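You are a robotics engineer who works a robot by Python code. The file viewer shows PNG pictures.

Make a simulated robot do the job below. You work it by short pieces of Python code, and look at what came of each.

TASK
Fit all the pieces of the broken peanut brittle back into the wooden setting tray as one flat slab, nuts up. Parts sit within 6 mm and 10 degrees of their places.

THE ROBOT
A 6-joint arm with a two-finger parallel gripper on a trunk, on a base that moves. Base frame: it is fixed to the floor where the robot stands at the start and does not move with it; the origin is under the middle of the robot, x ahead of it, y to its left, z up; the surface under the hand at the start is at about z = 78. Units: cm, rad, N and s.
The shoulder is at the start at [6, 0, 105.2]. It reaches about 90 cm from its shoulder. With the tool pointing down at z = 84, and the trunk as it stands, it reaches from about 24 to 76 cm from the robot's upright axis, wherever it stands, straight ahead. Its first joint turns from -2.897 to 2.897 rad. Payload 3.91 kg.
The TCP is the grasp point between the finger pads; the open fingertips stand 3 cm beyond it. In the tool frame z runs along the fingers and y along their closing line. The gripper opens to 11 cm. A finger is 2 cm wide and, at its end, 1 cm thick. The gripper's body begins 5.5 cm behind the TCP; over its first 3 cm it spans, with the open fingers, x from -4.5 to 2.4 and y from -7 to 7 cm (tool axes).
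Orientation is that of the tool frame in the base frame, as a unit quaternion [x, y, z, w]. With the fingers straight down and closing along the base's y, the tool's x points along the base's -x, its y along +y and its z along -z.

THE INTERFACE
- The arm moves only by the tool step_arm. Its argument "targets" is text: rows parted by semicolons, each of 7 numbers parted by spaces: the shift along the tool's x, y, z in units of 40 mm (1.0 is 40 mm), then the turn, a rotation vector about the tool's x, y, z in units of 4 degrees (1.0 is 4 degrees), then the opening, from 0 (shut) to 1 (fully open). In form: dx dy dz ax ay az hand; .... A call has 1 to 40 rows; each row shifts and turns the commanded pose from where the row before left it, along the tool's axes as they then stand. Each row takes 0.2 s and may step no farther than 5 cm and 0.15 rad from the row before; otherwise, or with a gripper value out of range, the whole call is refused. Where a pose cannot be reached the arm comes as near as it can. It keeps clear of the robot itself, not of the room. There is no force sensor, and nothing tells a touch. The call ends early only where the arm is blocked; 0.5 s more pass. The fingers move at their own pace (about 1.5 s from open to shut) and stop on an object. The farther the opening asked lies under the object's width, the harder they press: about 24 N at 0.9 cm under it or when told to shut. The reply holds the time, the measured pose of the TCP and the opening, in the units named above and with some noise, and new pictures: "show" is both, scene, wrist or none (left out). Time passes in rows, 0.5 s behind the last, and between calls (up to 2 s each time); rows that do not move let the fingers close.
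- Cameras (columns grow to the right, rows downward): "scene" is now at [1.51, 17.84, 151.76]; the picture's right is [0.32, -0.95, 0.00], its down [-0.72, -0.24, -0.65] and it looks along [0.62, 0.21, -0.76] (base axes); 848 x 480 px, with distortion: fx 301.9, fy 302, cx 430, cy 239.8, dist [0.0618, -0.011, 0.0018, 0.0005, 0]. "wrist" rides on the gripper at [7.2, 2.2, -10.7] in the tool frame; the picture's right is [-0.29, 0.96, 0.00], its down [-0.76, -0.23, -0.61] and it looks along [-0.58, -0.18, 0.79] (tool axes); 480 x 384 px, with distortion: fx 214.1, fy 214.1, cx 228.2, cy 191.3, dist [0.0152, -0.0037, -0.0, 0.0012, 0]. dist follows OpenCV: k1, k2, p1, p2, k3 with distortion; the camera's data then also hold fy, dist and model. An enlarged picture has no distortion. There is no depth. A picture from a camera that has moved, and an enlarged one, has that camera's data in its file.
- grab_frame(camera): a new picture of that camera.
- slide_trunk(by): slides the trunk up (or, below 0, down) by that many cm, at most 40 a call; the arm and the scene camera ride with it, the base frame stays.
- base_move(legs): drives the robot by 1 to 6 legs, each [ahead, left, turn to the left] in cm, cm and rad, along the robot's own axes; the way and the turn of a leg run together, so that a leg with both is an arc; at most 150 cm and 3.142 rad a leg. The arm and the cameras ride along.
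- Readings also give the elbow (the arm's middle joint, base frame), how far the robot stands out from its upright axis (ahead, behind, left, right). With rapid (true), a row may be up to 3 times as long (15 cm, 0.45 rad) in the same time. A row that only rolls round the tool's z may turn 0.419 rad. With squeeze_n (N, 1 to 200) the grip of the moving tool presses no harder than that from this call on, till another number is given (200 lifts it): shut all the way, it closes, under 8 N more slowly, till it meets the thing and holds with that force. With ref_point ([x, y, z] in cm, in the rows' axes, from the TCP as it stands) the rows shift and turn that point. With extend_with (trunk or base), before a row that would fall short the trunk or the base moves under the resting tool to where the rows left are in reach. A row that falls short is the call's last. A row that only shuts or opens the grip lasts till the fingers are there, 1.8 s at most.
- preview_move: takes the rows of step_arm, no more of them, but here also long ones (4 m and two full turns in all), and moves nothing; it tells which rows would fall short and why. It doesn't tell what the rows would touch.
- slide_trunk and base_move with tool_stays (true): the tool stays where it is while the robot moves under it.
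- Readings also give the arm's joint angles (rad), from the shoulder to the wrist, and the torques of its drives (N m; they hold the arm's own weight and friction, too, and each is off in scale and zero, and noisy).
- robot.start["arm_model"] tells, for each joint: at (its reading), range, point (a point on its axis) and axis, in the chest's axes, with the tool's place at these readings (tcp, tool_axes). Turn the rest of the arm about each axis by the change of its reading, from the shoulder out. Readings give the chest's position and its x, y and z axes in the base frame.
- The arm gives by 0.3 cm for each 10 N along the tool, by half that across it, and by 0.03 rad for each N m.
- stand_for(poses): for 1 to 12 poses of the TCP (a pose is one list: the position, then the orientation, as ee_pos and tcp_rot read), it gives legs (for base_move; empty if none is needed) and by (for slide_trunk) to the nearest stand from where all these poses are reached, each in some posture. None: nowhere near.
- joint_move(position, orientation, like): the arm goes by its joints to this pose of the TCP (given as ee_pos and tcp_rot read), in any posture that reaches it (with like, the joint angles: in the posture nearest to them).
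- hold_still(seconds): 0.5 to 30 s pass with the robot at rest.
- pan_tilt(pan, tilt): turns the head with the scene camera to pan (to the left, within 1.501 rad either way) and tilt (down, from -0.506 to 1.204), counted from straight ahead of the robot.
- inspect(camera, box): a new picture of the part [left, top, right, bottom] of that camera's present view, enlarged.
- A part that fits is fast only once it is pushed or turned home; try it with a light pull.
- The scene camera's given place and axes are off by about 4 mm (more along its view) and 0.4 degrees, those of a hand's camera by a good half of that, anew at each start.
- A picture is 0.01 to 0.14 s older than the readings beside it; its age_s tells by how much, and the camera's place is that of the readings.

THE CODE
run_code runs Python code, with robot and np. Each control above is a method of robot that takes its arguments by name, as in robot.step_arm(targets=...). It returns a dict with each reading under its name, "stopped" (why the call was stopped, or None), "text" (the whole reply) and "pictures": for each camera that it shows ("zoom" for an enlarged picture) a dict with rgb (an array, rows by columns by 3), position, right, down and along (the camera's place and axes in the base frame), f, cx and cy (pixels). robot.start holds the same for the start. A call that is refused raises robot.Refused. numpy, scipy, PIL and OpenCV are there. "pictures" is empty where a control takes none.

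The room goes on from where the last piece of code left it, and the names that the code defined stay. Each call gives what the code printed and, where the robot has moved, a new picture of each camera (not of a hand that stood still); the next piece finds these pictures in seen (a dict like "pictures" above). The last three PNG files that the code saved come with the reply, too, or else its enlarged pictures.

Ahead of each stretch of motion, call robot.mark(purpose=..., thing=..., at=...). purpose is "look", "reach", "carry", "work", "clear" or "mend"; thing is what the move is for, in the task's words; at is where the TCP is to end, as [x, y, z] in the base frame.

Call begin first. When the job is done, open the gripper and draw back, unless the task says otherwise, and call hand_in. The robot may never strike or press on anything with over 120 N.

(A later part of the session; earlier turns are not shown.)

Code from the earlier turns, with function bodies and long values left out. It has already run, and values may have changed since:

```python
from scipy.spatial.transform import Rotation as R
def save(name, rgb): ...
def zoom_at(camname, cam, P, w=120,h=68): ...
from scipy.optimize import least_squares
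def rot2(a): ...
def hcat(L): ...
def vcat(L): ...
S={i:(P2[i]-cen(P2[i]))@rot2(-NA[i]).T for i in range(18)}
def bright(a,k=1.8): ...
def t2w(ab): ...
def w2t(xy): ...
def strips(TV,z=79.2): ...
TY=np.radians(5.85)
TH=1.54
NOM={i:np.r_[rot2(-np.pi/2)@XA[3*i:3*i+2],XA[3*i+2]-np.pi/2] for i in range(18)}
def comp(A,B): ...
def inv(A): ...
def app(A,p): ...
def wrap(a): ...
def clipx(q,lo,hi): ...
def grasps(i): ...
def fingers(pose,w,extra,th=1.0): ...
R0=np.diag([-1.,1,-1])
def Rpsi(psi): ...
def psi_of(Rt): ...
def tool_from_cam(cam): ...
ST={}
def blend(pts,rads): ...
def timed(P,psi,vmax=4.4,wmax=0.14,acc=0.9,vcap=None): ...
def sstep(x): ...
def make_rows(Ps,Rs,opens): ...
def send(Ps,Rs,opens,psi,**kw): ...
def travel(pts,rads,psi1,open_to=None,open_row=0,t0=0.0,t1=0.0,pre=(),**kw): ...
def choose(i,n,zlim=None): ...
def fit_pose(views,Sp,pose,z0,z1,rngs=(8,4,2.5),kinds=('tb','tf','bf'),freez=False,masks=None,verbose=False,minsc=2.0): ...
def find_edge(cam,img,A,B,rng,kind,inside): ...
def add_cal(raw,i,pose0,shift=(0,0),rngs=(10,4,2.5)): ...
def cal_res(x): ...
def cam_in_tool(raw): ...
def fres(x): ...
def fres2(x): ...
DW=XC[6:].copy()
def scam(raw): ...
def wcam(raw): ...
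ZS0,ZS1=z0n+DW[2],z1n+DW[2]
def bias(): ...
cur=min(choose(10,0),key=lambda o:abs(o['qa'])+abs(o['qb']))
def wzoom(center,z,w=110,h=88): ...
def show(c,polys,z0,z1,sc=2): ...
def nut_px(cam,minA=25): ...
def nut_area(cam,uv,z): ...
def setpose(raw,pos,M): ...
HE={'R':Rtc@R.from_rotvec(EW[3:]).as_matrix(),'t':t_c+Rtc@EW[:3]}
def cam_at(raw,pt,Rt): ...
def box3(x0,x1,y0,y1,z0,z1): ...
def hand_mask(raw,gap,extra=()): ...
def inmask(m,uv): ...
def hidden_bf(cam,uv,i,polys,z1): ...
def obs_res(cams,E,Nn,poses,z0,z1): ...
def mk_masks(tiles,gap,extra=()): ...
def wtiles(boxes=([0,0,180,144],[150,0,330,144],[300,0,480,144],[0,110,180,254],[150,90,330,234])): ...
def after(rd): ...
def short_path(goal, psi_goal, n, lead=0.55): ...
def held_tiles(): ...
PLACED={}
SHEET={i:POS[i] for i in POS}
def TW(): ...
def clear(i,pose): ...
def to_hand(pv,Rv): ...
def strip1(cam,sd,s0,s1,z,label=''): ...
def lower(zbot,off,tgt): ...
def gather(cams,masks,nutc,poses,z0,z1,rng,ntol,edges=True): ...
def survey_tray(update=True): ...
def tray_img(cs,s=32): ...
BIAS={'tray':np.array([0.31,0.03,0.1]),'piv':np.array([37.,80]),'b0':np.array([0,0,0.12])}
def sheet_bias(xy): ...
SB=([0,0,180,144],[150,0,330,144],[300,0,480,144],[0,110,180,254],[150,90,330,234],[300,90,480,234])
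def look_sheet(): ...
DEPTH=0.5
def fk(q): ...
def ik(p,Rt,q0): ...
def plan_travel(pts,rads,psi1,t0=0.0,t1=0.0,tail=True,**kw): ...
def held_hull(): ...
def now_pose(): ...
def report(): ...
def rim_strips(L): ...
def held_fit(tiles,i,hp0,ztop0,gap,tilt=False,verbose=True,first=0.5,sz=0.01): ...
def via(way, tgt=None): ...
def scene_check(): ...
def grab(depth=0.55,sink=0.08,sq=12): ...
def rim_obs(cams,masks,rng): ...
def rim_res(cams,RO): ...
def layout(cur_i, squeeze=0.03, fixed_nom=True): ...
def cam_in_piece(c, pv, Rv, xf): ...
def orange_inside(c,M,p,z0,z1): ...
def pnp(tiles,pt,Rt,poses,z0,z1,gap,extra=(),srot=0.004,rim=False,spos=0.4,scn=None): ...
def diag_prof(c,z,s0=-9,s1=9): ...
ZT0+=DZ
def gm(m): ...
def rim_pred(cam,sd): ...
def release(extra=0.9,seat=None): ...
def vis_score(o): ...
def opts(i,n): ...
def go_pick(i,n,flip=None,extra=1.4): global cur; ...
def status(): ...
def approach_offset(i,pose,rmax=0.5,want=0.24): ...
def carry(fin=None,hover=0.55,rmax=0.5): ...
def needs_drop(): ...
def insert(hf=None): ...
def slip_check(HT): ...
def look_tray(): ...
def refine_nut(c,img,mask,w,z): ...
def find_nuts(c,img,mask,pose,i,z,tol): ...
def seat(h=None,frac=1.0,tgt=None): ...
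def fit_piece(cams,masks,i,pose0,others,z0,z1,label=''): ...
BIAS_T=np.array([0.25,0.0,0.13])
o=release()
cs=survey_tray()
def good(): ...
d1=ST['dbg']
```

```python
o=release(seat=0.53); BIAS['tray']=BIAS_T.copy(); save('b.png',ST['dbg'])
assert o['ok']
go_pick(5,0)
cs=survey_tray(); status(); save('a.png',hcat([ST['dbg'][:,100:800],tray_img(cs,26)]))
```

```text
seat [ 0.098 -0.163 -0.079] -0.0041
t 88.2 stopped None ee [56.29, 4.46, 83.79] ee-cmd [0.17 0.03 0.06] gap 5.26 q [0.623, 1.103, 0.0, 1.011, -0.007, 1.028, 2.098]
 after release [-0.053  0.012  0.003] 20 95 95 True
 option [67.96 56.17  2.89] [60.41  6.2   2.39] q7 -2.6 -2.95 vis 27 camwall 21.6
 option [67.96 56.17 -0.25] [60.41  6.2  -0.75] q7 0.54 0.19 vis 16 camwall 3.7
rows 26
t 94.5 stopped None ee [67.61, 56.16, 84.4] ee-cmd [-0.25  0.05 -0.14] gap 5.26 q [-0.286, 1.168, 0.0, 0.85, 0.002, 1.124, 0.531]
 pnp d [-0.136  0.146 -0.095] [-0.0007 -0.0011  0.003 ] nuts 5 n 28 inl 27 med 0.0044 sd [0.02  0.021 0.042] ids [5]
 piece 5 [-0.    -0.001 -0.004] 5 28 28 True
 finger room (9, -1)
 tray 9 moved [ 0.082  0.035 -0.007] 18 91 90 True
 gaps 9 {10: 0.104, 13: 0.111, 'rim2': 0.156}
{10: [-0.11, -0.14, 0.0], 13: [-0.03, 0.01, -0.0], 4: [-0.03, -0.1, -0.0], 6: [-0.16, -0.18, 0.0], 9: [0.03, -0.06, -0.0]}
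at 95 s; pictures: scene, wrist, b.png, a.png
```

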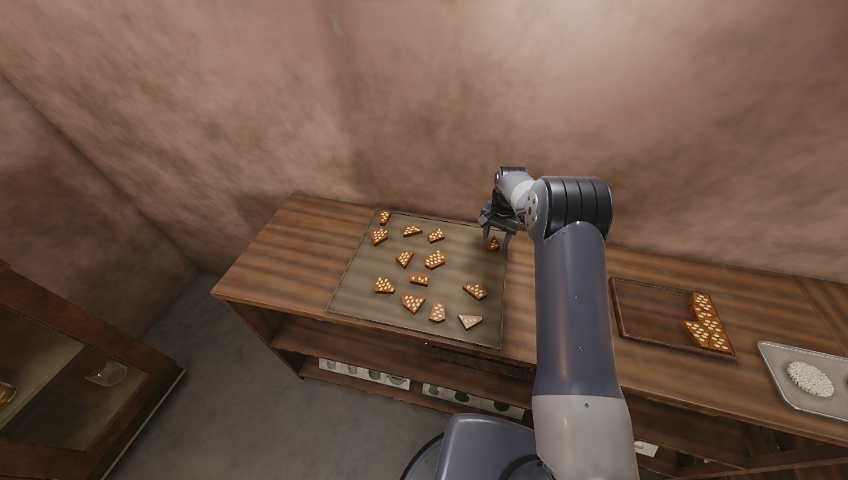

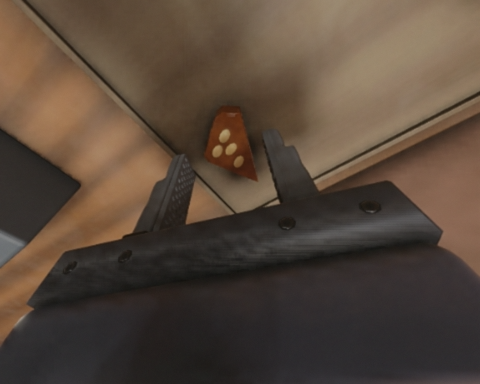

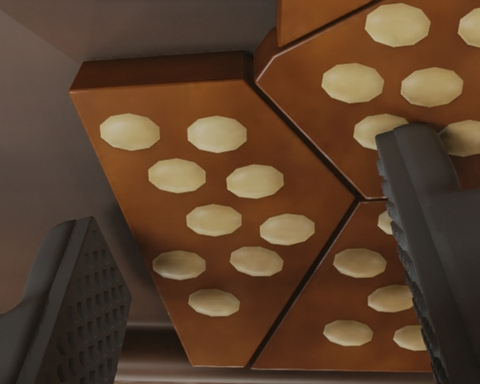

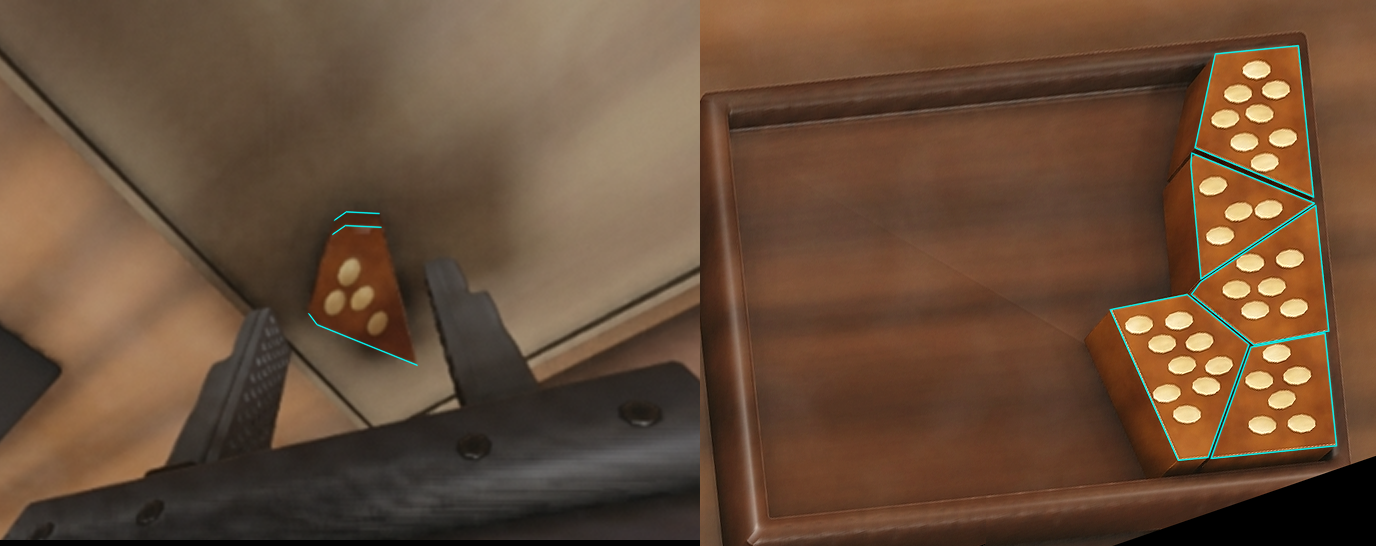

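```python
def prism_edges(p,z0,z1,campos,kinds=('tb','tf','bf')):
    E=[]; n=len(p)
    for k in range(n):
        a,b=p[k],p[(k+1)%n]; t=(b-a)/np.linalg.norm(b-a); nn=np.array([t[1],-t[0]])
        v=campos[:2]-(a+b)/2; f=nn@v/(campos[2]-z1)
        if f<0.01: E.append((k,'tb',f))
        elif f>0.1: E+=[(k,'tf',f),(k,'bf',f)]
        else: E.append((k,'bf',f))
    return [e for e in E if e[1] in kinds]
def pnp(tiles,pt,Rt,poses,z0,z1,gap,extra=(),srot=0.004,rim=False,spos=0.4,scn=None):
    masks=mk_masks(tiles,gap,extra); x=np.zeros(7); RO=[]; Es=Ns=[]; sl=1e-3
    def pose(x): return pt+x[:3],R.from_rotvec(x[3:6]).as_matrix()@Rt
    def cams(x): p_,R_=pose(x); return [cam_at(t,p_,R_) for t in tiles]
    if scn is not None:
        xf=cur['xf']; hp={cur['i']:xf[:3]}; hz=(xf[3]-TH,xf[3]); sl=cur.get('sdepth',0.012)
        los=R0@HE['t']-np.r_[xf[:2],xf[3]]; los/=los[2]
        def scam_h(x):
            p_,R_=pose(x); return cam_in_piece(scn,p_+R_@R0@los*x[6],R_,xf)
    for rng,ntol,ed,rr_ in ((0,0.5,False,0.25),(0,0.25,False,0.2),(6,0.15,True,0.15),(4,0.1,True,0.12),(2.5,0.08,True,0.1)):
        E,Nn=gather(cams(x),masks,None,poses,z0,z1,rng,ntol,ed) if poses else ([],[])
        if rim: RO=rim_obs(cams(x),masks,rr_)
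        if scn is not None:
            c=scam_h(x); Es,Ns=gather([c],[None],None,hp,*hz,min(rng,4),ntol,ed)
            Es=[(t,j,orange_inside(c,M,app(hp[j],S[j]),*hz)) for t,j,M in Es]; Es=[e for e in Es if e[2]]
        def f(x):
            cs=cams(x); sg=0.015 if ed else 0.04
            rs=obs_res([scam_h(x)],Es,Ns,hp,*hz)/(sg*2.5) if scn is not None else []
            return np.r_[obs_res(cs,E,Nn,poses,z0,z1)/sg,rs,np.clip(rim_res(cs,RO),-1,1)/0.06,np.tile(np.r_[x[:3]/spos,x[3:5]/srot*(1 if ed else 3),x[5]/0.01,x[6]/sl]/6,36)]
        s_=least_squares(f,x,loss='cauchy' if rng and rng<5 else 'soft_l1',x_scale=[.1]*3+[.003]*3+[.03]); x=s_.x
    rr=obs_res(cams(x),E,Nn,poses,z0,z1); sd=np.sqrt(np.diag(np.linalg.inv(s_.jac.T@s_.jac))); ST['pnp_n']=int((abs(rr)<0.03).sum()); ST['pnp_sd']=sd; ST['pnp_all']=len(rr)
    print(' pnp d',np.round(x[:3],3),np.round(x[3:6],4),'nuts',len(Nn),'n',len(rr),'inl',ST['pnp_n'],'med',round(float(np.median(abs(rr))),4) if len(rr) else None,'sd',np.round(sd[:3],3),'ids',sorted({n[1] for n in Nn}|{e[1] for e in E}))
    if scn is not None:
        rs=obs_res([scam_h(x)],Es,Ns,hp,*hz); print('  scene nuts',len(Ns),'n',len(rs),'med',round(float(np.median(abs(rs))),3) if len(rs) else None,'depth change',round(x[6],3))
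        cur['xf']=xf+np.r_[los[:2],0,1,0,0]*x[6]; cur['hp']=cur['xf'][:3]; cur['depth']=cur['xf'][3]+3; cur['sdepth']=max(0.008,sd[6])
    if RO:
        r_=rim_res(cams(x),RO); sds=np.array([o[1] for o in RO]); print('  rims',{int(s):(int((sds==s).sum()),round(float(np.median(r_[sds==s])),3)) for s in set(sds)})
    return pose(x)
def grab(depth=0.5,sink=0.03,sq=12):
    i=cur['i']; o=cur['seen']; assert o['ok']; SHEET[i]=o['pose']; A=comp(o['pose'],cur['gp'])
    Ps,ps,b=short_path(np.r_[A[:2],ZS1+3-depth+sink],A[2],4)
    rd=send(Ps+[Ps[-1]]*2,[Rpsi(a) for a in ps+[ps[-1]]*2],[ST['open']]*(len(Ps)+1)+[0.],ps[-1],squeeze_n=sq)
    gap=rd['finger_gap']; HT=held_tiles(); TL=wtiles(SB); others={j:p for j,p in SHEET.items() if j!=i}
    cur['hp'],cur['depth']=inv(cur['gp']),depth; sz=0.1; ST['pv']=ST['p']+b
    if others:
        ST['pv'],ST['Rv']=pnp(TL,ST['p']+b,ST['R'],others,ZS0,ZS1,gap,extra=[held_hull()])
        if ST['pnp_n']>30 and ST['pnp_sd'][2]<0.03: cur['depth']=ZS1-(ST['pv'][2]-3); sz=max(0.01,ST['pnp_sd'][2])
    xf=held_fit(HT+[TL[4]],i,cur['hp'],-3+cur['depth'],gap,tilt=False,sz=sz); cur['hp'],cur['depth'],cur['xf']=xf[:3],xf[3]+3,xf; cur['xg']=xf.copy(); cur['sdepth']=min(sz,0.06)
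    print(' width',round(cur['w'],2),'gap',gap); cur['gap']=gap
    ST['dbg']=show(cam_at(HT[0],np.zeros(3),R0),[app(xf[:3],S[i])],xf[3]-TH,xf[3],sc=1)[0]; cur['HT0']=HT; cur['dbg0']=ST['dbg']
    return abs(gap-cur['w'])<0.25 and cur['depth']>0.3
def insert(hf=None,ff=0.1):
    e=cur['off']@rot2(TY); h0=cur['zb']-ZT0; rad=ST['p'][:2]-ST['sh']; rad=rad/np.linalg.norm(rad)@rot2(TY)*ff
    if hf is None: hf=cur['depth']+0.18 if needs_drop() else max(0.12,cur['depth']-0.42)
    cur['hf']=hf; (top,_),(bot,_)=now_pose(); n0=((top+bot)/2-cur['tgt'])[:2]@rot2(TY); hm=max(hf,0.75)
    way=[(*(n0+0.6*(e-n0)),h0-0.08),(*(e+0.3*rad),min(h0-0.2,1.85)),(*(e+0.6*rad),1.5),(*(e+rad),1.1),(*(e*0.85+rad),hm),(*(e*0.4+rad),(hm+hf)/2),(*(e*0.08+rad),hf),(*rad,hf)]
    if np.linalg.norm(e)<0.08: way=way[:5]+[(*rad,hf)]
    via(way); look_tray()
assert grab(0.5)
carry(fin=(0.0,-0.2)); d1=ST['dbg']; save('a.png',d1)
assert good()
insert(); save('a.png',vcat([d1,ST['dbg']]))
```

```text
t 96.7 stopped None ee [67.88, 55.91, 82.73] ee-cmd [-0.11 -0.06 -0.24] gap 3.4 q [-0.284, 1.199, 0.0, 0.841, -0.002, 1.101, 0.539]
 pnp d [0. 0. 0.] [0. 0. 0.] nuts 0 n 0 inl 0 med None sd [0.4 0.4 0.4] ids []
 held d [-0.071 -0.018  0.001  0.078 -0.     0.   ] depth 0.578 nuts 8 n 48 inl 47 med 0.0041
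 width 3.47 gap 3.4
target [-0.  -0.2  0. ] {10: 0.125, 6: 0.132, 9: 0.086} entry [0.15 0.13] {10: 0.323, 4: 0.532, 6: 0.263, 9: 0.251}
rows 21
t 101.8 stopped None ee [60.48, 5.83, 85.06] ee-cmd [ 0.1  -0.28 -0.09] gap 3.4 q [0.565, 1.147, 0.0, 0.869, 0.002, 1.126, 0.185]
 slip 0.002 of 4 nuts
 pnp d [ 0.003 -0.135 -0.023] [0.0004 0.0004 0.0011] nuts 24 n 128 inl 127 med 0.0049 sd [0.011 0.01  0.011] ids [4, 6, 9, 10, 13]
  scene nuts 4 n 29 med 0.013 depth change -0.004
  rims {0: (13, 0.002), 2: (6, -0.031)}
 now-target [0.142 0.008 0.001] bottom over floor 2.06 tips over tops 1.49 gaps {10: 0.215, 4: 0.478, 6: 0.132, 9: 0.224} bias [ 0.253 -0.135  0.107]
 shift [-0.057 -0.061 -1.309] -0.0011
t 103.5 stopped None ee [60.35, 5.99, 83.7] ee-cmd [ 0.03 -0.06 -0.14] gap 3.4 q [0.567, 1.168, 0.0, 0.873, 0.002, 1.103, 0.183]
 slip 0.002 of 4 nuts
 pnp d [-0.055  0.096 -0.039] [0.0014 0.001  0.0025] nuts 22 n 100 inl 99 med 0.0053 sd [0.011 0.01  0.011] ids [6, 9, 10, 13]
  scene nuts 4 n 31 med 0.009 depth change 0.014
  rims {0: (10, 0.002), 2: (7, -0.041)}
 now-target [0.024 0.052 0.001] bottom over floor 0.73 tips over tops 0.14 gaps {10: 0.181, 6: 0.188, 9: 0.116} bias [ 0.198 -0.039  0.069]
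at 104 s; pictures: scene, wrist, a.png
```

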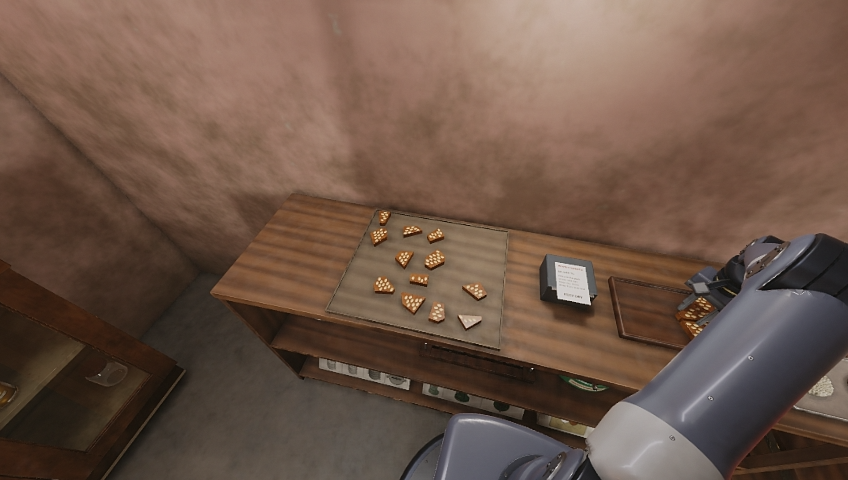

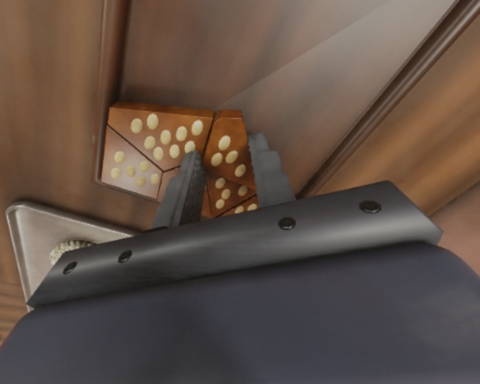

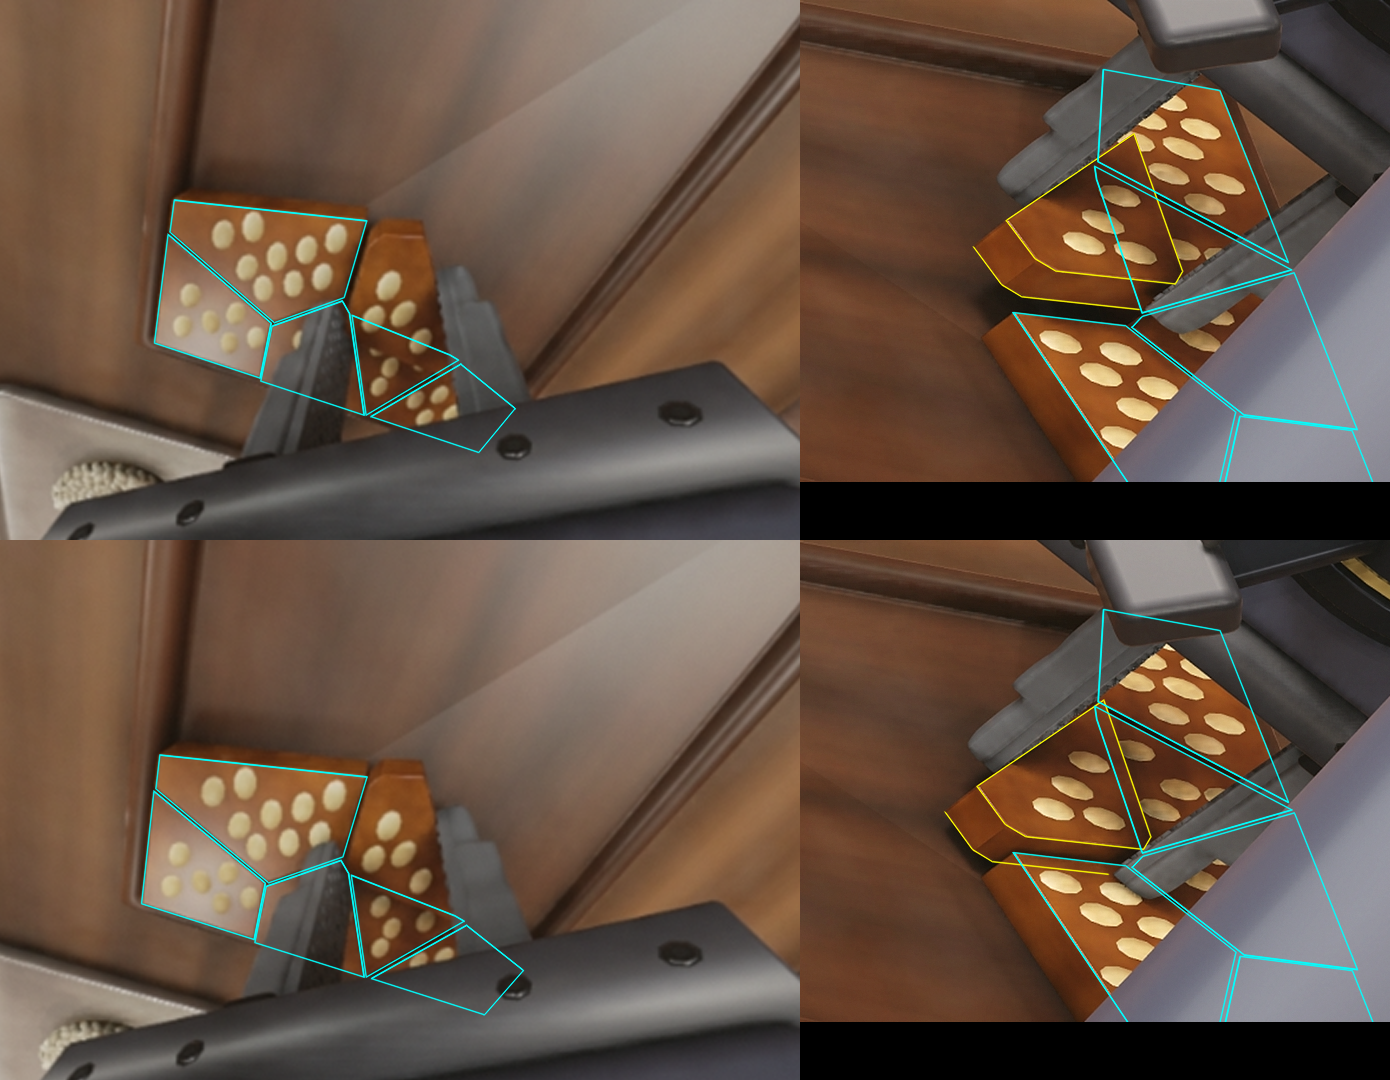

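```python
BIAS_T=np.array([0.27,-0.08,0.12])
def finish(seat=None):
    o=release(seat=seat); BIAS['tray']=BIAS_T.copy(); ST['rel']=ST['dbg']; assert o['ok']
def nxt(i,n,**kw):
    go_pick(i,n,**kw); cs=survey_tray(); status(); save('a.png',hcat([ST['dbg'][:,100:800],tray_img(cs,26)]))
finish(); nxt(15,0,extra=1.2)
```

```text
t 104.1 stopped None ee [60.31, 6.02, 83.71] ee-cmd [-0.01 -0.03 -0.13] gap 4.34 q [0.567, 1.168, 0.0, 0.873, 0.002, 1.103, 0.183]
 after release [ 0.196 -0.146 -0.   ] 8 70 66 True
 option [41.75 73.86 -0.24] [55.51  8.2  -1.47] q7 1.07 0.89 vis 5 camwall -20.5
 option [41.75 73.86  2.9 ] [55.51  8.2   1.67] q7 -2.08 -2.25 vis 37 camwall -2.7
rows 35
t 112.1 stopped None ee [41.33, 73.87, 84.57] ee-cmd [-0.39  0.02  0.03] gap 7.41 q [-0.819, 0.874, 0.0, 1.471, 0.005, 0.794, -2.082]
 pnp d [-0.238  0.069  0.065] [0.0024 0.0026 0.0011] nuts 39 n 237 inl 234 med 0.0065 sd [0.008 0.006 0.006] ids [7, 11, 12, 15, 16, 17]
 piece 15 [-0.002  0.005 -0.   ] 13 72 72 True
 finger room (np.float64(0.68), 11)
 tray 6 moved [ 0.002 -0.027 -0.001] 8 52 52 True
 tray 5 moved [-0.041  0.011 -0.001] 8 62 62 True
 gaps 5 {10: 0.172, 4: 0.416, 6: 0.063, 9: 0.245}
{10: [-0.11, -0.16, 0.0], 13: [-0.03, -0.01, -0.0], 4: [-0.03, -0.11, -0.0], 6: [-0.16, -0.21, 0.0], 9: [0.03, -0.07, -0.0], 5: [0.17, -0.3, -0.0]}
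at 112 s; pictures: scene, wrist, a.png
```

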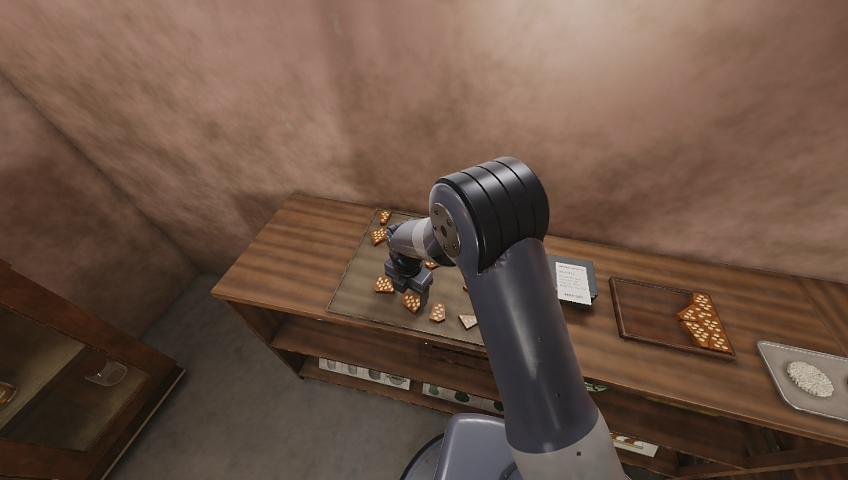

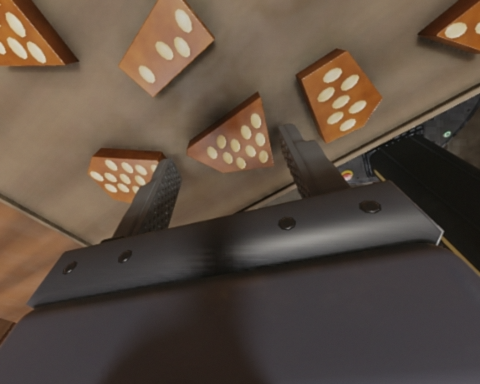

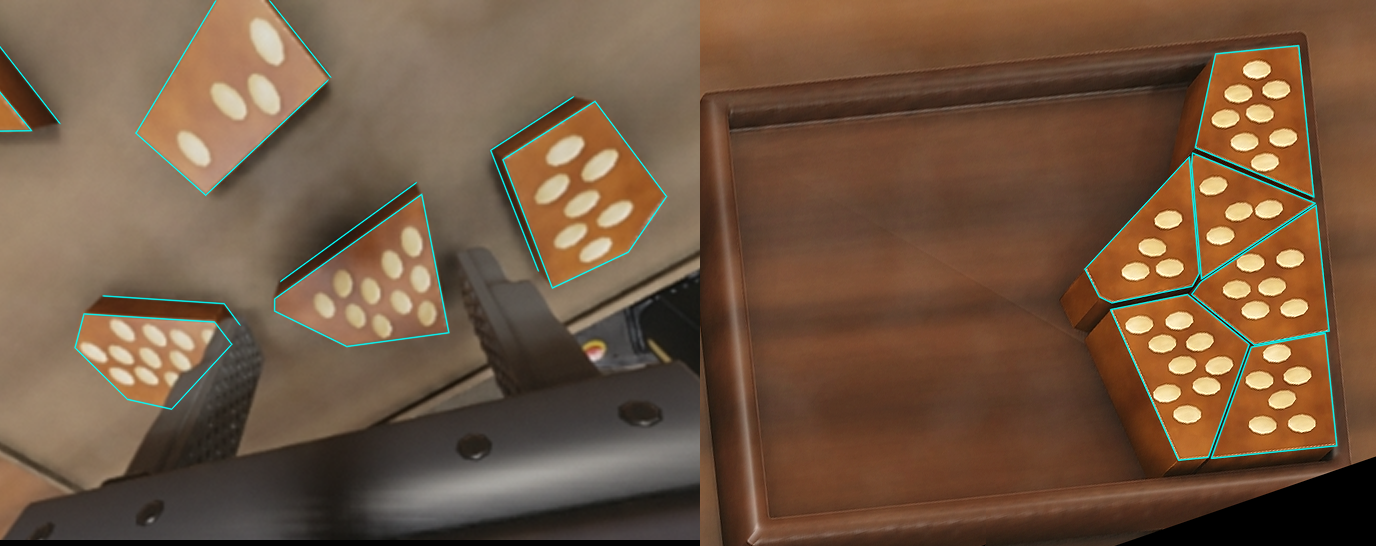

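```python
def do_place(fin,depth=0.45,rmax=0.5):
    assert grab(depth)
    carry(fin=fin,rmax=rmax); d1=ST['dbg']; save('a.png',d1)
    assert good() and min(list(clear(cur['i'],cur['tgt']+np.r_[cur['off'],0]).values())+[1])>0.2
    insert(); save('a.png',vcat([d1,ST['dbg']]))
do_place((0.0,-0.11))
```

```text
t 114.4 stopped None ee [41.63, 73.72, 82.79] ee-cmd [-0.33 -0.07 -0.07] gap 6.18 q [-0.815, 0.915, 0.0, 1.464, 0.002, 0.763, -2.082]
 pnp d [ 0.092 -0.048 -0.053] [0.0002 0.0006 0.0029] nuts 24 n 155 inl 155 med 0.0053 sd [0.007 0.006 0.005] ids [7, 11, 12, 16, 17]
 held d [ 0.144 -0.027 -0.002  0.001 -0.     0.   ] depth 0.475 nuts 20 n 87 inl 86 med 0.0031
 width 6.24 gap 6.18
target [-0.   -0.11  0.  ] {9: 0.106, 5: 0.355, 'rim2': 0.125} entry [0.16 0.2 ] {9: 0.242, 5: 0.326, 'rim2': 0.281}
rows 25
t 120.4 stopped None ee [55.4, 8.29, 85.07] ee-cmd [ 0.03  0.05 -0.19] gap 6.18 q [0.578, 1.016, 0.0, 1.145, -0.005, 0.984, -2.253]
 slip 0.01 of 6 nuts
 pnp d [-0.055  0.056 -0.027] [0.0007 0.0032 0.0035] nuts 49 n 244 inl 243 med 0.0046 sd [0.005 0.009 0.012] ids [4, 5, 6, 9, 10, 13]
  scene nuts 8 n 41 med 0.007 depth change 0.006
  rims {3: (3, 0.03)}
 now-target [0.07  0.262 0.004] bottom over floor 2.07 tips over tops 1.59 gaps {9: 0.308, 5: 0.416, 'rim2': 0.208} bias [ 0.215 -0.024  0.093]
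 shift [ 0.015 -0.32  -1.411] -0.0035
t 122.1 stopped None ee [55.58, 7.88, 83.77] ee-cmd [ 0.19 -0.04 -0.08] gap 6.18 q [0.581, 1.045, 0.0, 1.131, -0.005, 0.967, -2.257]
 slip 0.012 of 7 nuts
 pnp d [0.157 0.05  0.081] [-0.0017  0.0041  0.0061] nuts 46 n 223 inl 217 med 0.0044 sd [0.005 0.008 0.012] ids [4, 5, 6, 9, 10, 13]
  scene nuts 8 n 41 med 0.007 depth change 0.002
  rims {3: (3, 0.04)}
 now-target [ 0.24  -0.014  0.003] bottom over floor 0.74 tips over tops 0.26 gaps {9: -0.014, 5: 0.141, 'rim2': 0.35} bias [0.372 0.026 0.174]
at 122 s; pictures: scene, wrist, a.png
```

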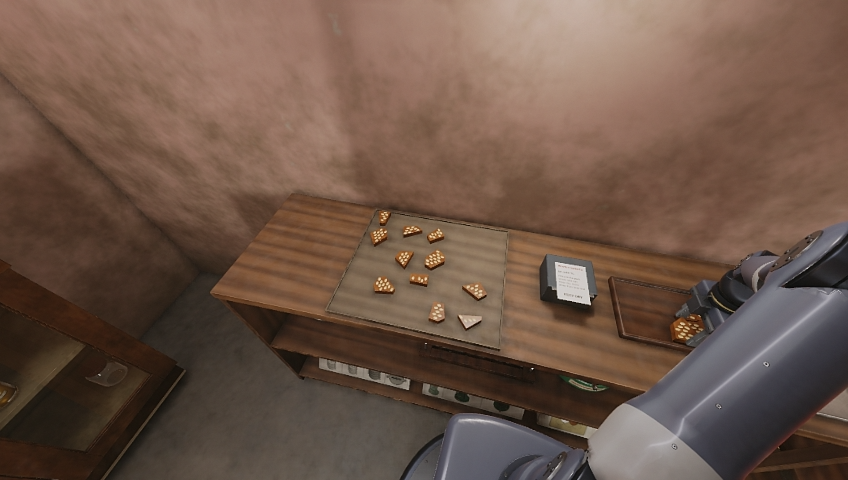

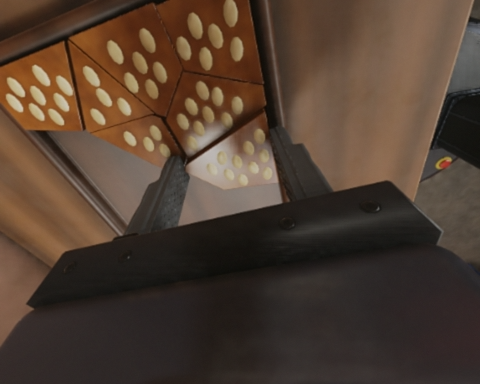

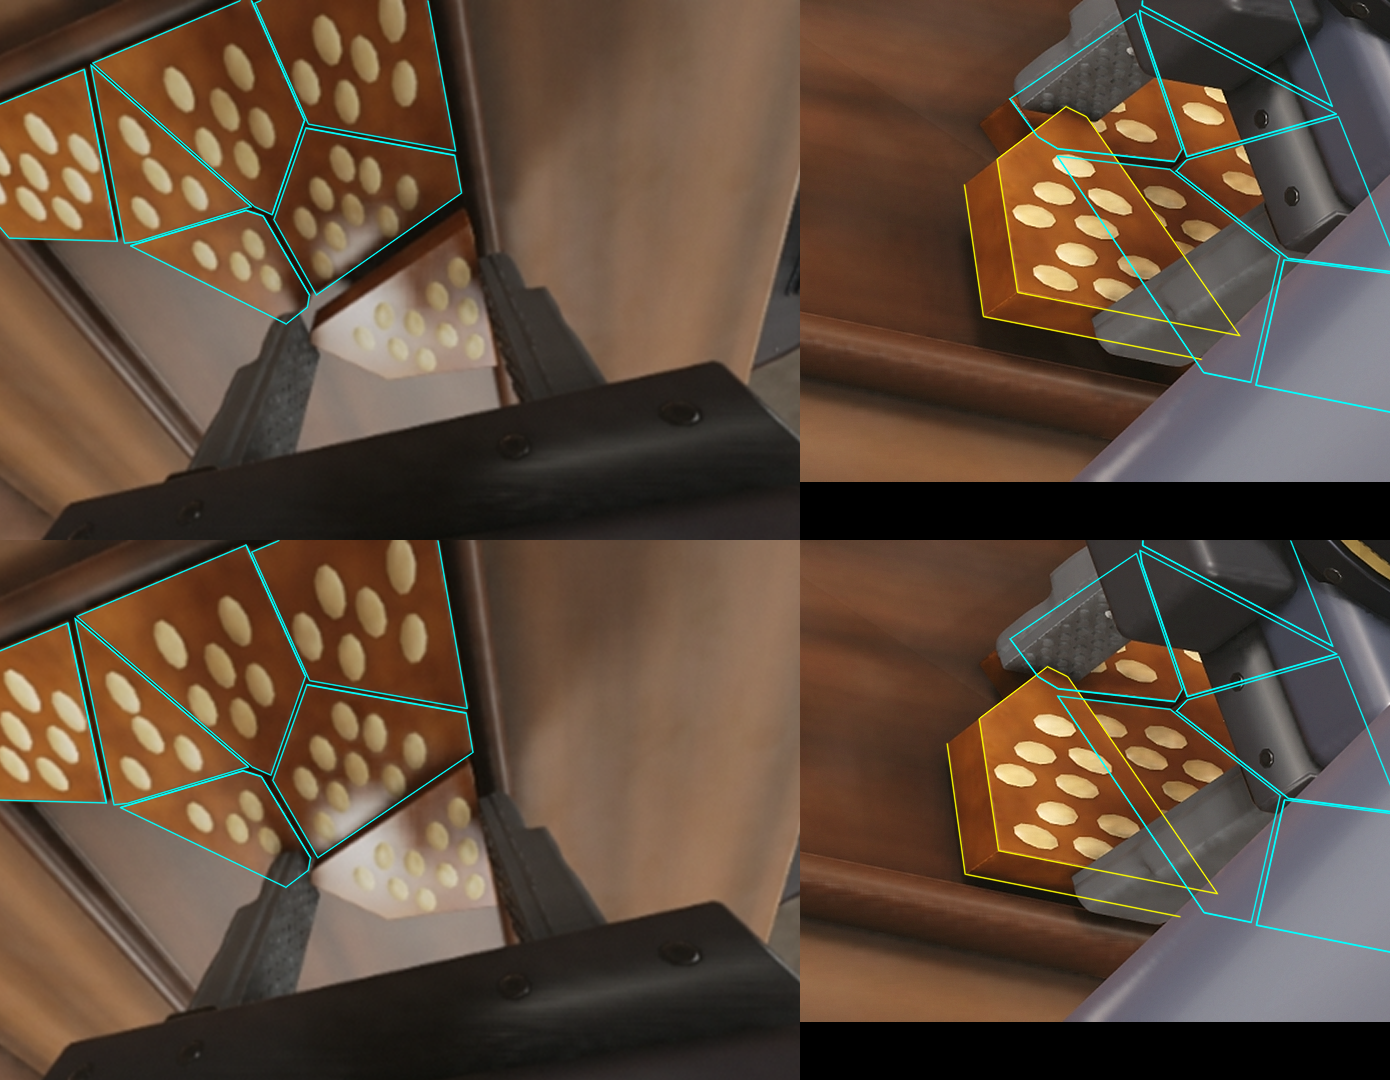

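```python
finish(seat=0.6)
def go_pick_base(i,n,leg,flip=None,extra=1.4):
    # lift and swing toward the piece, drive the base, then come down to the hover
    global cur
    sh0=ST['sh'].copy(); ST['sh']=sh0+leg; os_=opts(i,n); ST['sh']=sh0
    cost=lambda o: 0.5*abs(o['A'][2]-ST['psi'])+0.5*abs(o['B'][2]-o['A'][2])+0.2*(abs(o['qa'])+abs(o['qb']))+100*(max(abs(o['qa']),abs(o['qb']))>2.88)-0.3*min(o['vis'],14)+100*(w2t(o['A'][:2]-9.5*np.array([np.cos(o['A'][2]),np.sin(o['A'][2])]))[0]>21.3)
    new=os_[flip] if flip is not None else min(os_,key=cost); A=new['A']; assert cost(new)<50
    goal=np.r_[A[:2]-leg,89.5]-sheet_bias(A[:2])
    Ps,ps=plan_travel([np.r_[ST['p'][:2],91.5],np.r_[goal[:2],91.5],goal],[(6,14),(10,2)],A[2],t0=2.5,t1=0,tail=False)
    cur=new; robot.mark(purpose='reach',thing='peanut brittle piece',at=[float(v) for v in np.r_[A[:2],ZS1+3-DEPTH]])
    o2=(cur['w']+extra)/11
    if abs(o2-ST['open'])*11<0.35 and ST['open']*11>cur['w']+0.8: o2=ST['open']
    r0=send(Ps,[Rpsi(a) for a in ps],[ST['open'] if k<5 else o2 for k in range(len(Ps))],A[2])
    r1=robot.base_move(legs=[[float(leg[0]),float(leg[1]),0.0]]); print(r1['text'])
    return r0,r1
cs0=None
r0,r1=go_pick_base(2,0,np.array([1.3,7.0]),extra=1.3)
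print(r0['robot x, y, heading'],r0['chest axes'],r0['chest position'])
```

```text
seat [-0.238  0.013 -0.143] -0.0025
t 123.0 stopped None ee [55.22, 8.02, 83.68] ee-cmd [ 0.07  0.09 -0.03] gap 7.09 q [0.585, 1.04, 0.0, 1.147, -0.002, 0.953, -2.253]
 after release [0.041 0.071 0.01 ] 11 51 50 True
 option [65.3  82.18  3.48] [67.05  7.45 -0.21] q7 -2.9 -0.38 vis 27 camwall 21.9
 option [65.3  82.18  0.34] [67.05  7.45 -3.36] q7 0.24 2.77 vis 4 camwall 3.4
t 128.5 stopped None ee [63.73, 75.11, 89.27] ee-cmd [-0.28 -0.01 -0.11] gap 7.09 q [-0.583, 1.253, 0.0, 0.511, -0.002, 1.379, 0.239]
time_s: 129.8
ee_pos: [65.14, 81.78, 89.3]
tcp_rot: [-0.173, 0.985, -0.003, -0.002]
finger_gap: 7.09
joint angles: [-0.583, 1.253, 0.0, 0.511, -0.002, 1.381, 0.239]
joint torques: [-1.41, -23.46, 0.58, -6.61, -0.13, 0.16, -0.19]
elbow: [38.1, 63.74, 119.3]
trunk travel left (down, up): [-49.2, 9.8]
robot x, y, heading: [3.96, 45.07, 0.001]
stands out: [66.6, 29.6, 42.5, 29.6]
chest position: [4.17, 45.29, 105.07]
chest axes: [[1.0, 0.0028, -0.0012], [-0.0028, 1.0, -0.0015], [0.0012, 0.0015, 1.0]]
head pan, tilt: [0.325, 0.862]
[2.54, 38.67, 0.004] [[1.0, 0.0028, -0.0011], [-0.0028, 1.0, -0.0014], [0.0011, 0.0014, 1.0]] [2.9, 38.65, 105.21]
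at 130 s; pictures: scene, wrist, 492_zoom.png, 493_zoom.png, 494_zoom.png
```

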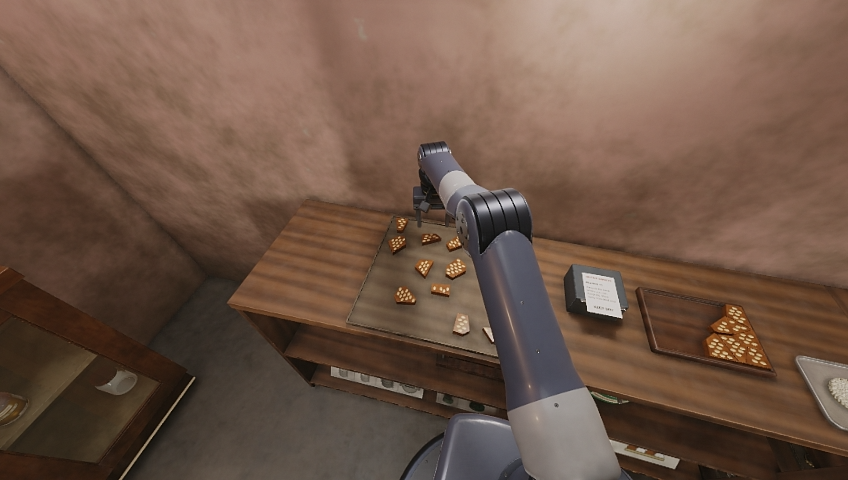

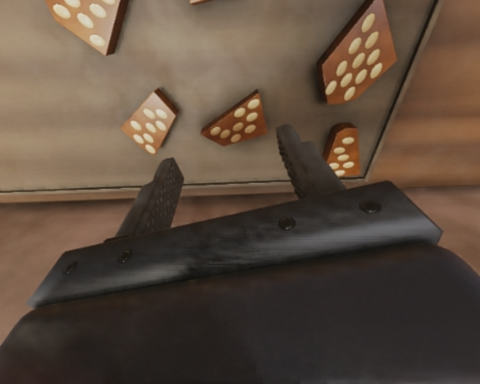

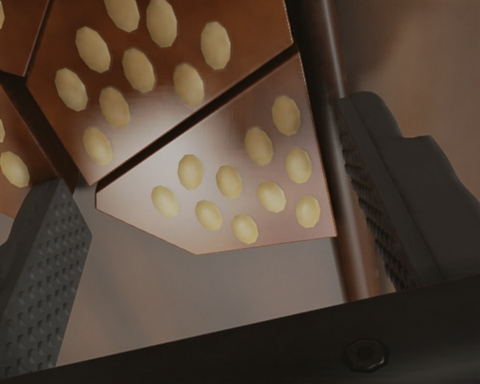

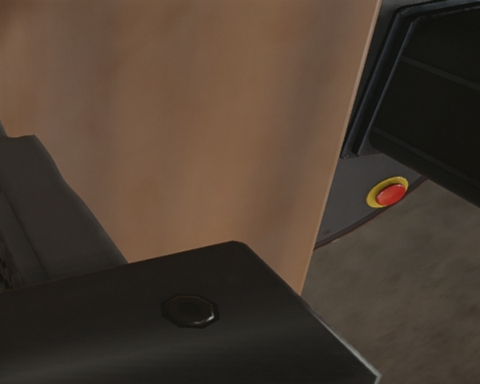

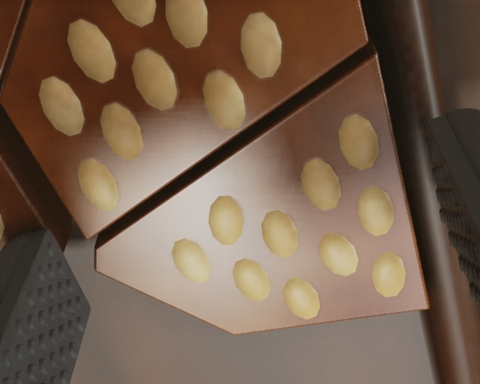

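```python
sc=seen['scene']; print(sc['position'],sc['right'],ST['sc']['position'])
dB=np.r_[1.35,6.62,0]; ST['sh']=ST['sh']+dB[:2]; ST['p']=ST['p']+dB; ST['cam']=seen['wrist']; ST['rd']=r1
look_sheet(); print(ST['pv']-ST['p'],sheet_bias(ST['p'][:2]))
cs=survey_tray(update=False)
```

```text
[  5.53  63.21 151.74] [ 0.3208 -0.9471  0.001 ] [  4.22  56.49 151.75]
 pnp d [-0.115  0.041 -0.006] [-0.006   0.001   0.0037] nuts 52 n 280 inl 270 med 0.0042 sd [0.011 0.009 0.005] ids [0, 1, 2, 3, 7, 8]
 piece 2 [-0.002 -0.002  0.001] 16 80 80 True
 finger room (np.float64(0.96), 3)
[-0.12263247  0.09783659  0.11360077] [-0.00783251  0.05672509  0.12      ]
 tray 10 moved [0.018 0.037 0.   ] 11 54 54 True
 tray 13 moved [0.021 0.04  0.   ] 9 46 43 True
 tray 4 moved [ 0.017  0.037 -0.   ] 16 79 79 True
 tray 6 moved [ 0.018  0.035 -0.001] 8 52 52 True
 tray 9 moved [ 0.03  -0.005  0.007] 17 71 71 True
 tray 5 moved [0.312 0.075 0.003] 8 60 60 True
 tray 15 moved [-0.085 -0.006 -0.008] 20 104 95 True
 gaps 15 {9: 0.121, 5: 0.359, 'rim2': 0.151}
at 130 s; pictures: 503_zoom.png, 505_zoom.png, 506_zoom.png
```

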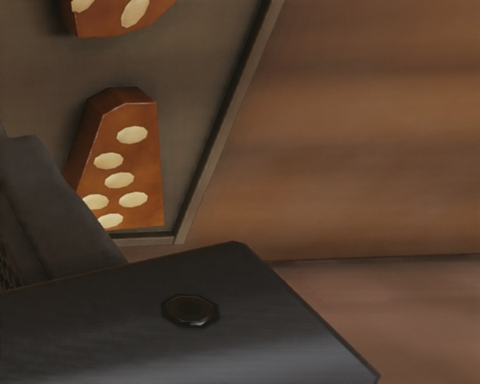

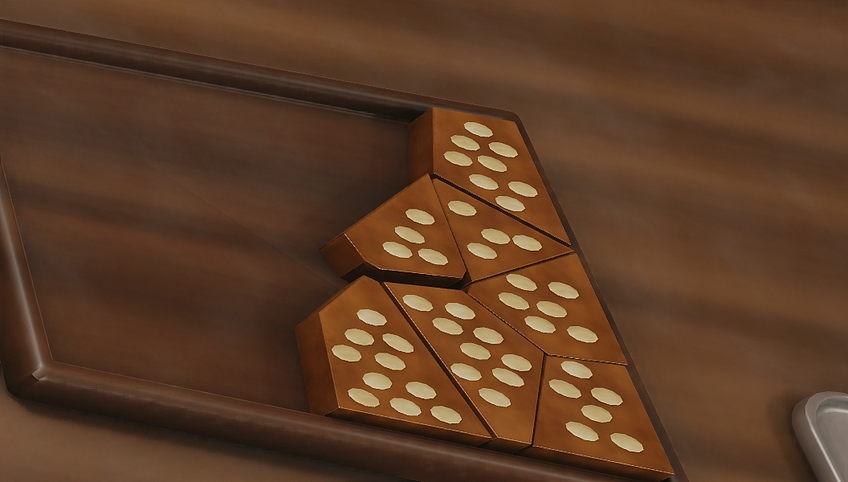

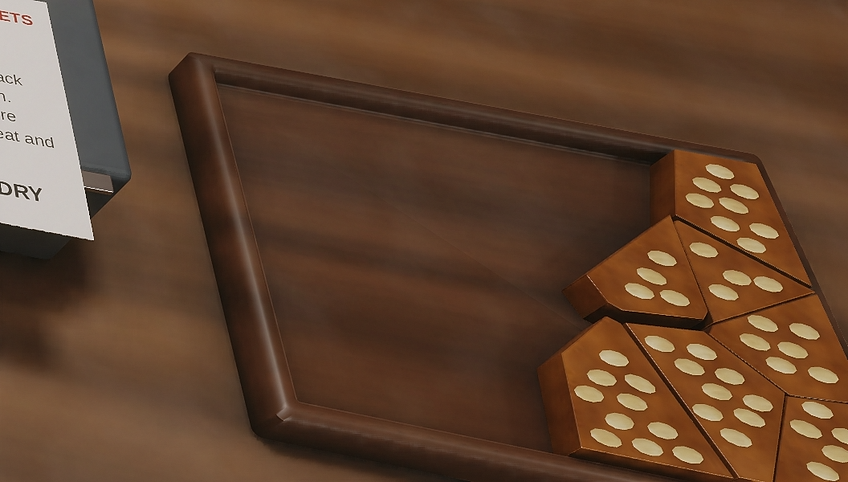

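```python
def survey_tray(update=True):
    global DW
    sc=robot.grab_frame(camera='scene')['pictures']['scene']; ST['sc']=sc
    raws=[zoom_at('scene',sc,np.r_[t2w([0,b_]),ZT0+1],130,80) for b_ in (-4,5)]; cs=[scam(r_) for r_ in raws]
    O={i:fit_piece(cs,[None]*2,i,PLACED[i],PLACED,ZT0,ZT0+TH) for i in PLACED}
    ref=[O[i]['pose'][:2]-PLACED[i][:2] for i in list(PLACED)[:-1] if O[i]['ok']]; sh=np.median(ref,0) if len(ref)>2 else np.zeros(2)
    print(' scene shift',np.round(sh,3)); assert abs(sh).max()<0.2
    DW=DW-np.r_[sh,0]; cs=[scam(r_) for r_ in raws]
    for i,o in O.items():
        o['pose'][:2]-=sh; d=o['pose']-PLACED[i]
        if abs(d[:2]).max()>0.025 or abs(d[2])>0.006 or not o['ok'] or i==list(PLACED)[-1]: print(' tray',i,'moved',np.round(d,3),o['nuts'],o['n'],o['inl'],o['ok'])
        if update and o['ok']: PLACED[i]=o['pose']
    i=list(PLACED)[-1]; print(' gaps',i,clear(i,PLACED[i])); ST['tv']=cs
    return cs
cs=survey_tray(); status()
for fin in ((0,-0.1),(0.03,-0.08)): print(clear(2,comp(TW(),NOM[2]+np.r_[fin,0])))
print(np.linalg.norm(cur['B'][:2]-BIAS_T[:2]-ST['sh']))
A=cur['A']; b=ST['pv']-ST['p']; goal=np.r_[A[:2],ZS1+3+1.2]-sheet_bias(A[:2])-[-0.06,0.02,0]
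rd=travel([goal+[0,0,2.5],goal],[(2,1.5)],A[2]); look_sheet()
save('a.png',hcat([ST['dbg'][:,100:800],tray_img(cs,26)]))
```

```text
scene shift [0.02  0.038]
 tray 9 moved [ 0.01  -0.042  0.007] 18 74 74 True
 tray 5 moved [0.291 0.036 0.003] 8 60 60 True
 tray 15 moved [-0.105 -0.044 -0.008] 20 102 93 True
 gaps 15 {9: 0.211, 'rim2': 0.064}
{10: [-0.11, -0.16, 0.0], 13: [-0.03, -0.0, -0.0], 4: [-0.03, -0.11, -0.0], 6: [-0.16, -0.21, 0.0], 9: [0.04, -0.11, 0.0], 5: [0.46, -0.29, 0.0], 15: [-0.06, -0.08, 0.0]}
{4: 0.167, 6: 0.113, 5: -0.015, 'rim0': 0.124}
{4: 0.195, 6: 0.142, 5: 0.007, 'rim0': 0.094}
67.96906011807934
rows 7
t 131.4 stopped None ee [65.27, 82.0, 84.44] ee-cmd [-0.1 -0.1 -0.1] gap 7.09 q [-0.586, 1.33, 0.0, 0.506, -0.002, 1.311, 0.241]
 pnp d [-0.034  0.037  0.027] [-0.0058  0.0009  0.0047] nuts 36 n 204 inl 196 med 0.005 sd [0.007 0.007 0.006] ids [0, 1, 2, 3, 8]
 piece 2 [ 0.004 -0.     0.001] 11 60 59 True
 finger room (np.float64(0.97), 3)
at 131 s; pictures: scene, wrist, a.png
```

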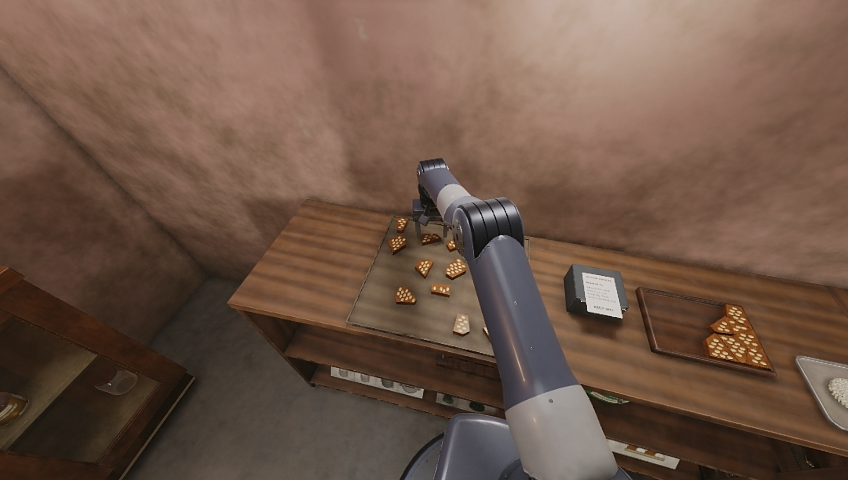

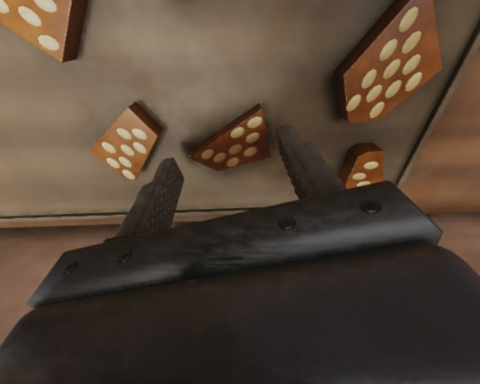

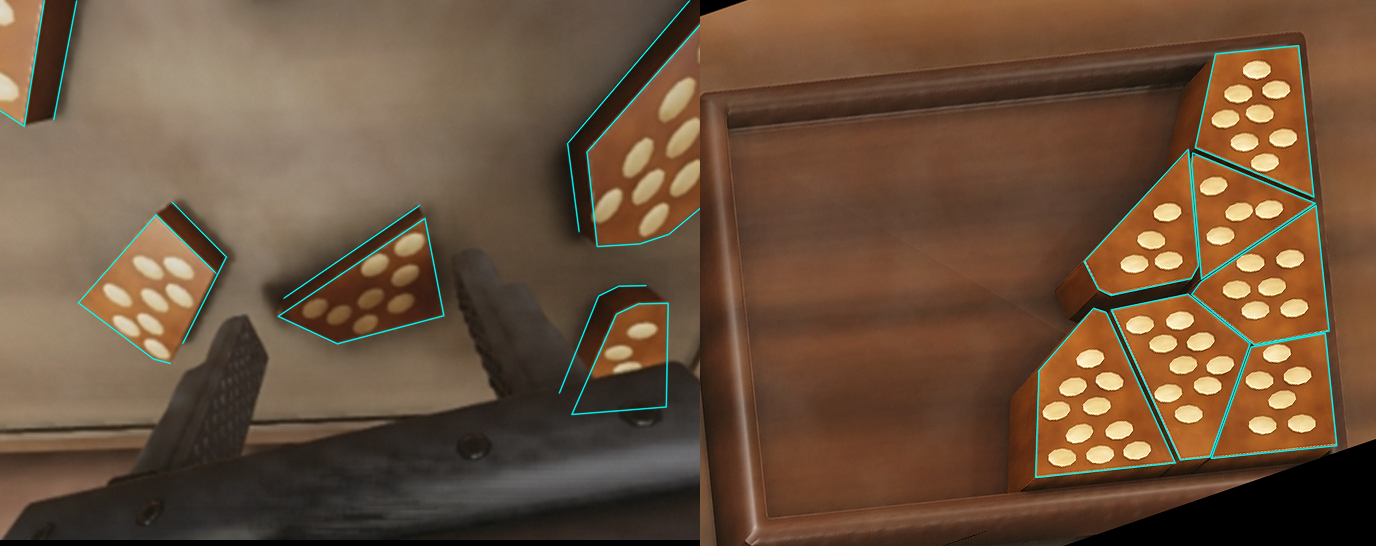

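```python
def insert(hf=None,mix=0.5):
    e=cur['off']@rot2(TY); h0=cur['zb']-ZT0; b=(ST['pv']-ST['p']); ff=-(mix*(BIAS_M[:2]-b[:2]))@rot2(TY)
    if hf is None: hf=cur['depth']+0.27 if needs_drop() else max(0.12,cur['depth']-0.38)
    cur['hf']=hf; (top,_),(bot,_)=now_pose(); n0=((top+bot)/2-cur['tgt'])[:2]@rot2(TY); hm=max(hf,0.75)
    way=[(*(n0+0.6*(e-n0)),h0-0.08),(*(e+0.3*ff),min(h0-0.2,1.85)),(*(e+0.6*ff),1.5),(*(e+ff),1.1),(*(e*0.9+ff),hm),(*(e*0.45+ff),(hm+hf)/2),(*(e*0.1+ff),hf),(*ff,hf)]
    if np.linalg.norm(e)<0.08: way=way[:5]+[(*ff,hf)]
    via(way); ST['pv']=ST['pv']-np.r_[rot2(TY)@ff,0]; look_tray()
BIAS_T=np.array([0.22,-0.04,0.12]); BIAS_M=np.array([0.22,0.06,0.12]); BIAS['tray']=BIAS_T.copy()
assert grab(0.43)
carry(fin=(0.0,-0.06),rmax=0.6); d1=ST['dbg']; save('a.png',d1)
```

```text
t 133.1 stopped None ee [65.15, 82.05, 82.92] ee-cmd [-0.2  -0.03  0.  ] gap 6.07 q [-0.586, 1.356, 0.0, 0.501, -0.003, 1.292, 0.243]
 pnp d [ 0.008  0.    -0.058] [-0.0068  0.0019  0.0089] nuts 24 n 131 inl 127 med 0.006 sd [0.006 0.01  0.006] ids [0, 1, 3, 8]
 held d [ 0.021 -0.016 -0.005  0.004  0.    -0.   ] depth 0.461 nuts 16 n 73 inl 73 med 0.0025
 width 6.13 gap 6.07
target [-0.   -0.06  0.  ] {4: 0.205, 6: 0.151, 5: -0.027, 'rim0': 0.124} entry [-0.08  0.6 ] {5: 0.282, 'rim0': 0.2}
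rows 35
t 141.2 stopped None ee [66.92, 8.05, 85.36] ee-cmd [0.21 0.06 0.09] gap 6.07 q [0.579, 1.388, 0.0, 0.356, -0.007, 1.396, 2.766]
 slip 0.007 of 7 nuts
 pnp d [0.189 0.066 0.182] [-0.0063  0.0026  0.0075] nuts 17 n 81 inl 81 med 0.0027 sd [0.016 0.015 0.02 ] ids [4, 5, 6, 10]
  scene nuts 2 n 14 med 0.009 depth change -0.003
  rims {0: (3, -0.029), 3: (10, 0.042)}
 now-target [0.049 0.632 0.007] bottom over floor 2.27 tips over tops 1.81 gaps {5: 0.432, 'rim0': -0.006} bias [0.409 0.026 0.302]
at 141 s; pictures: scene, wrist, a.png
```

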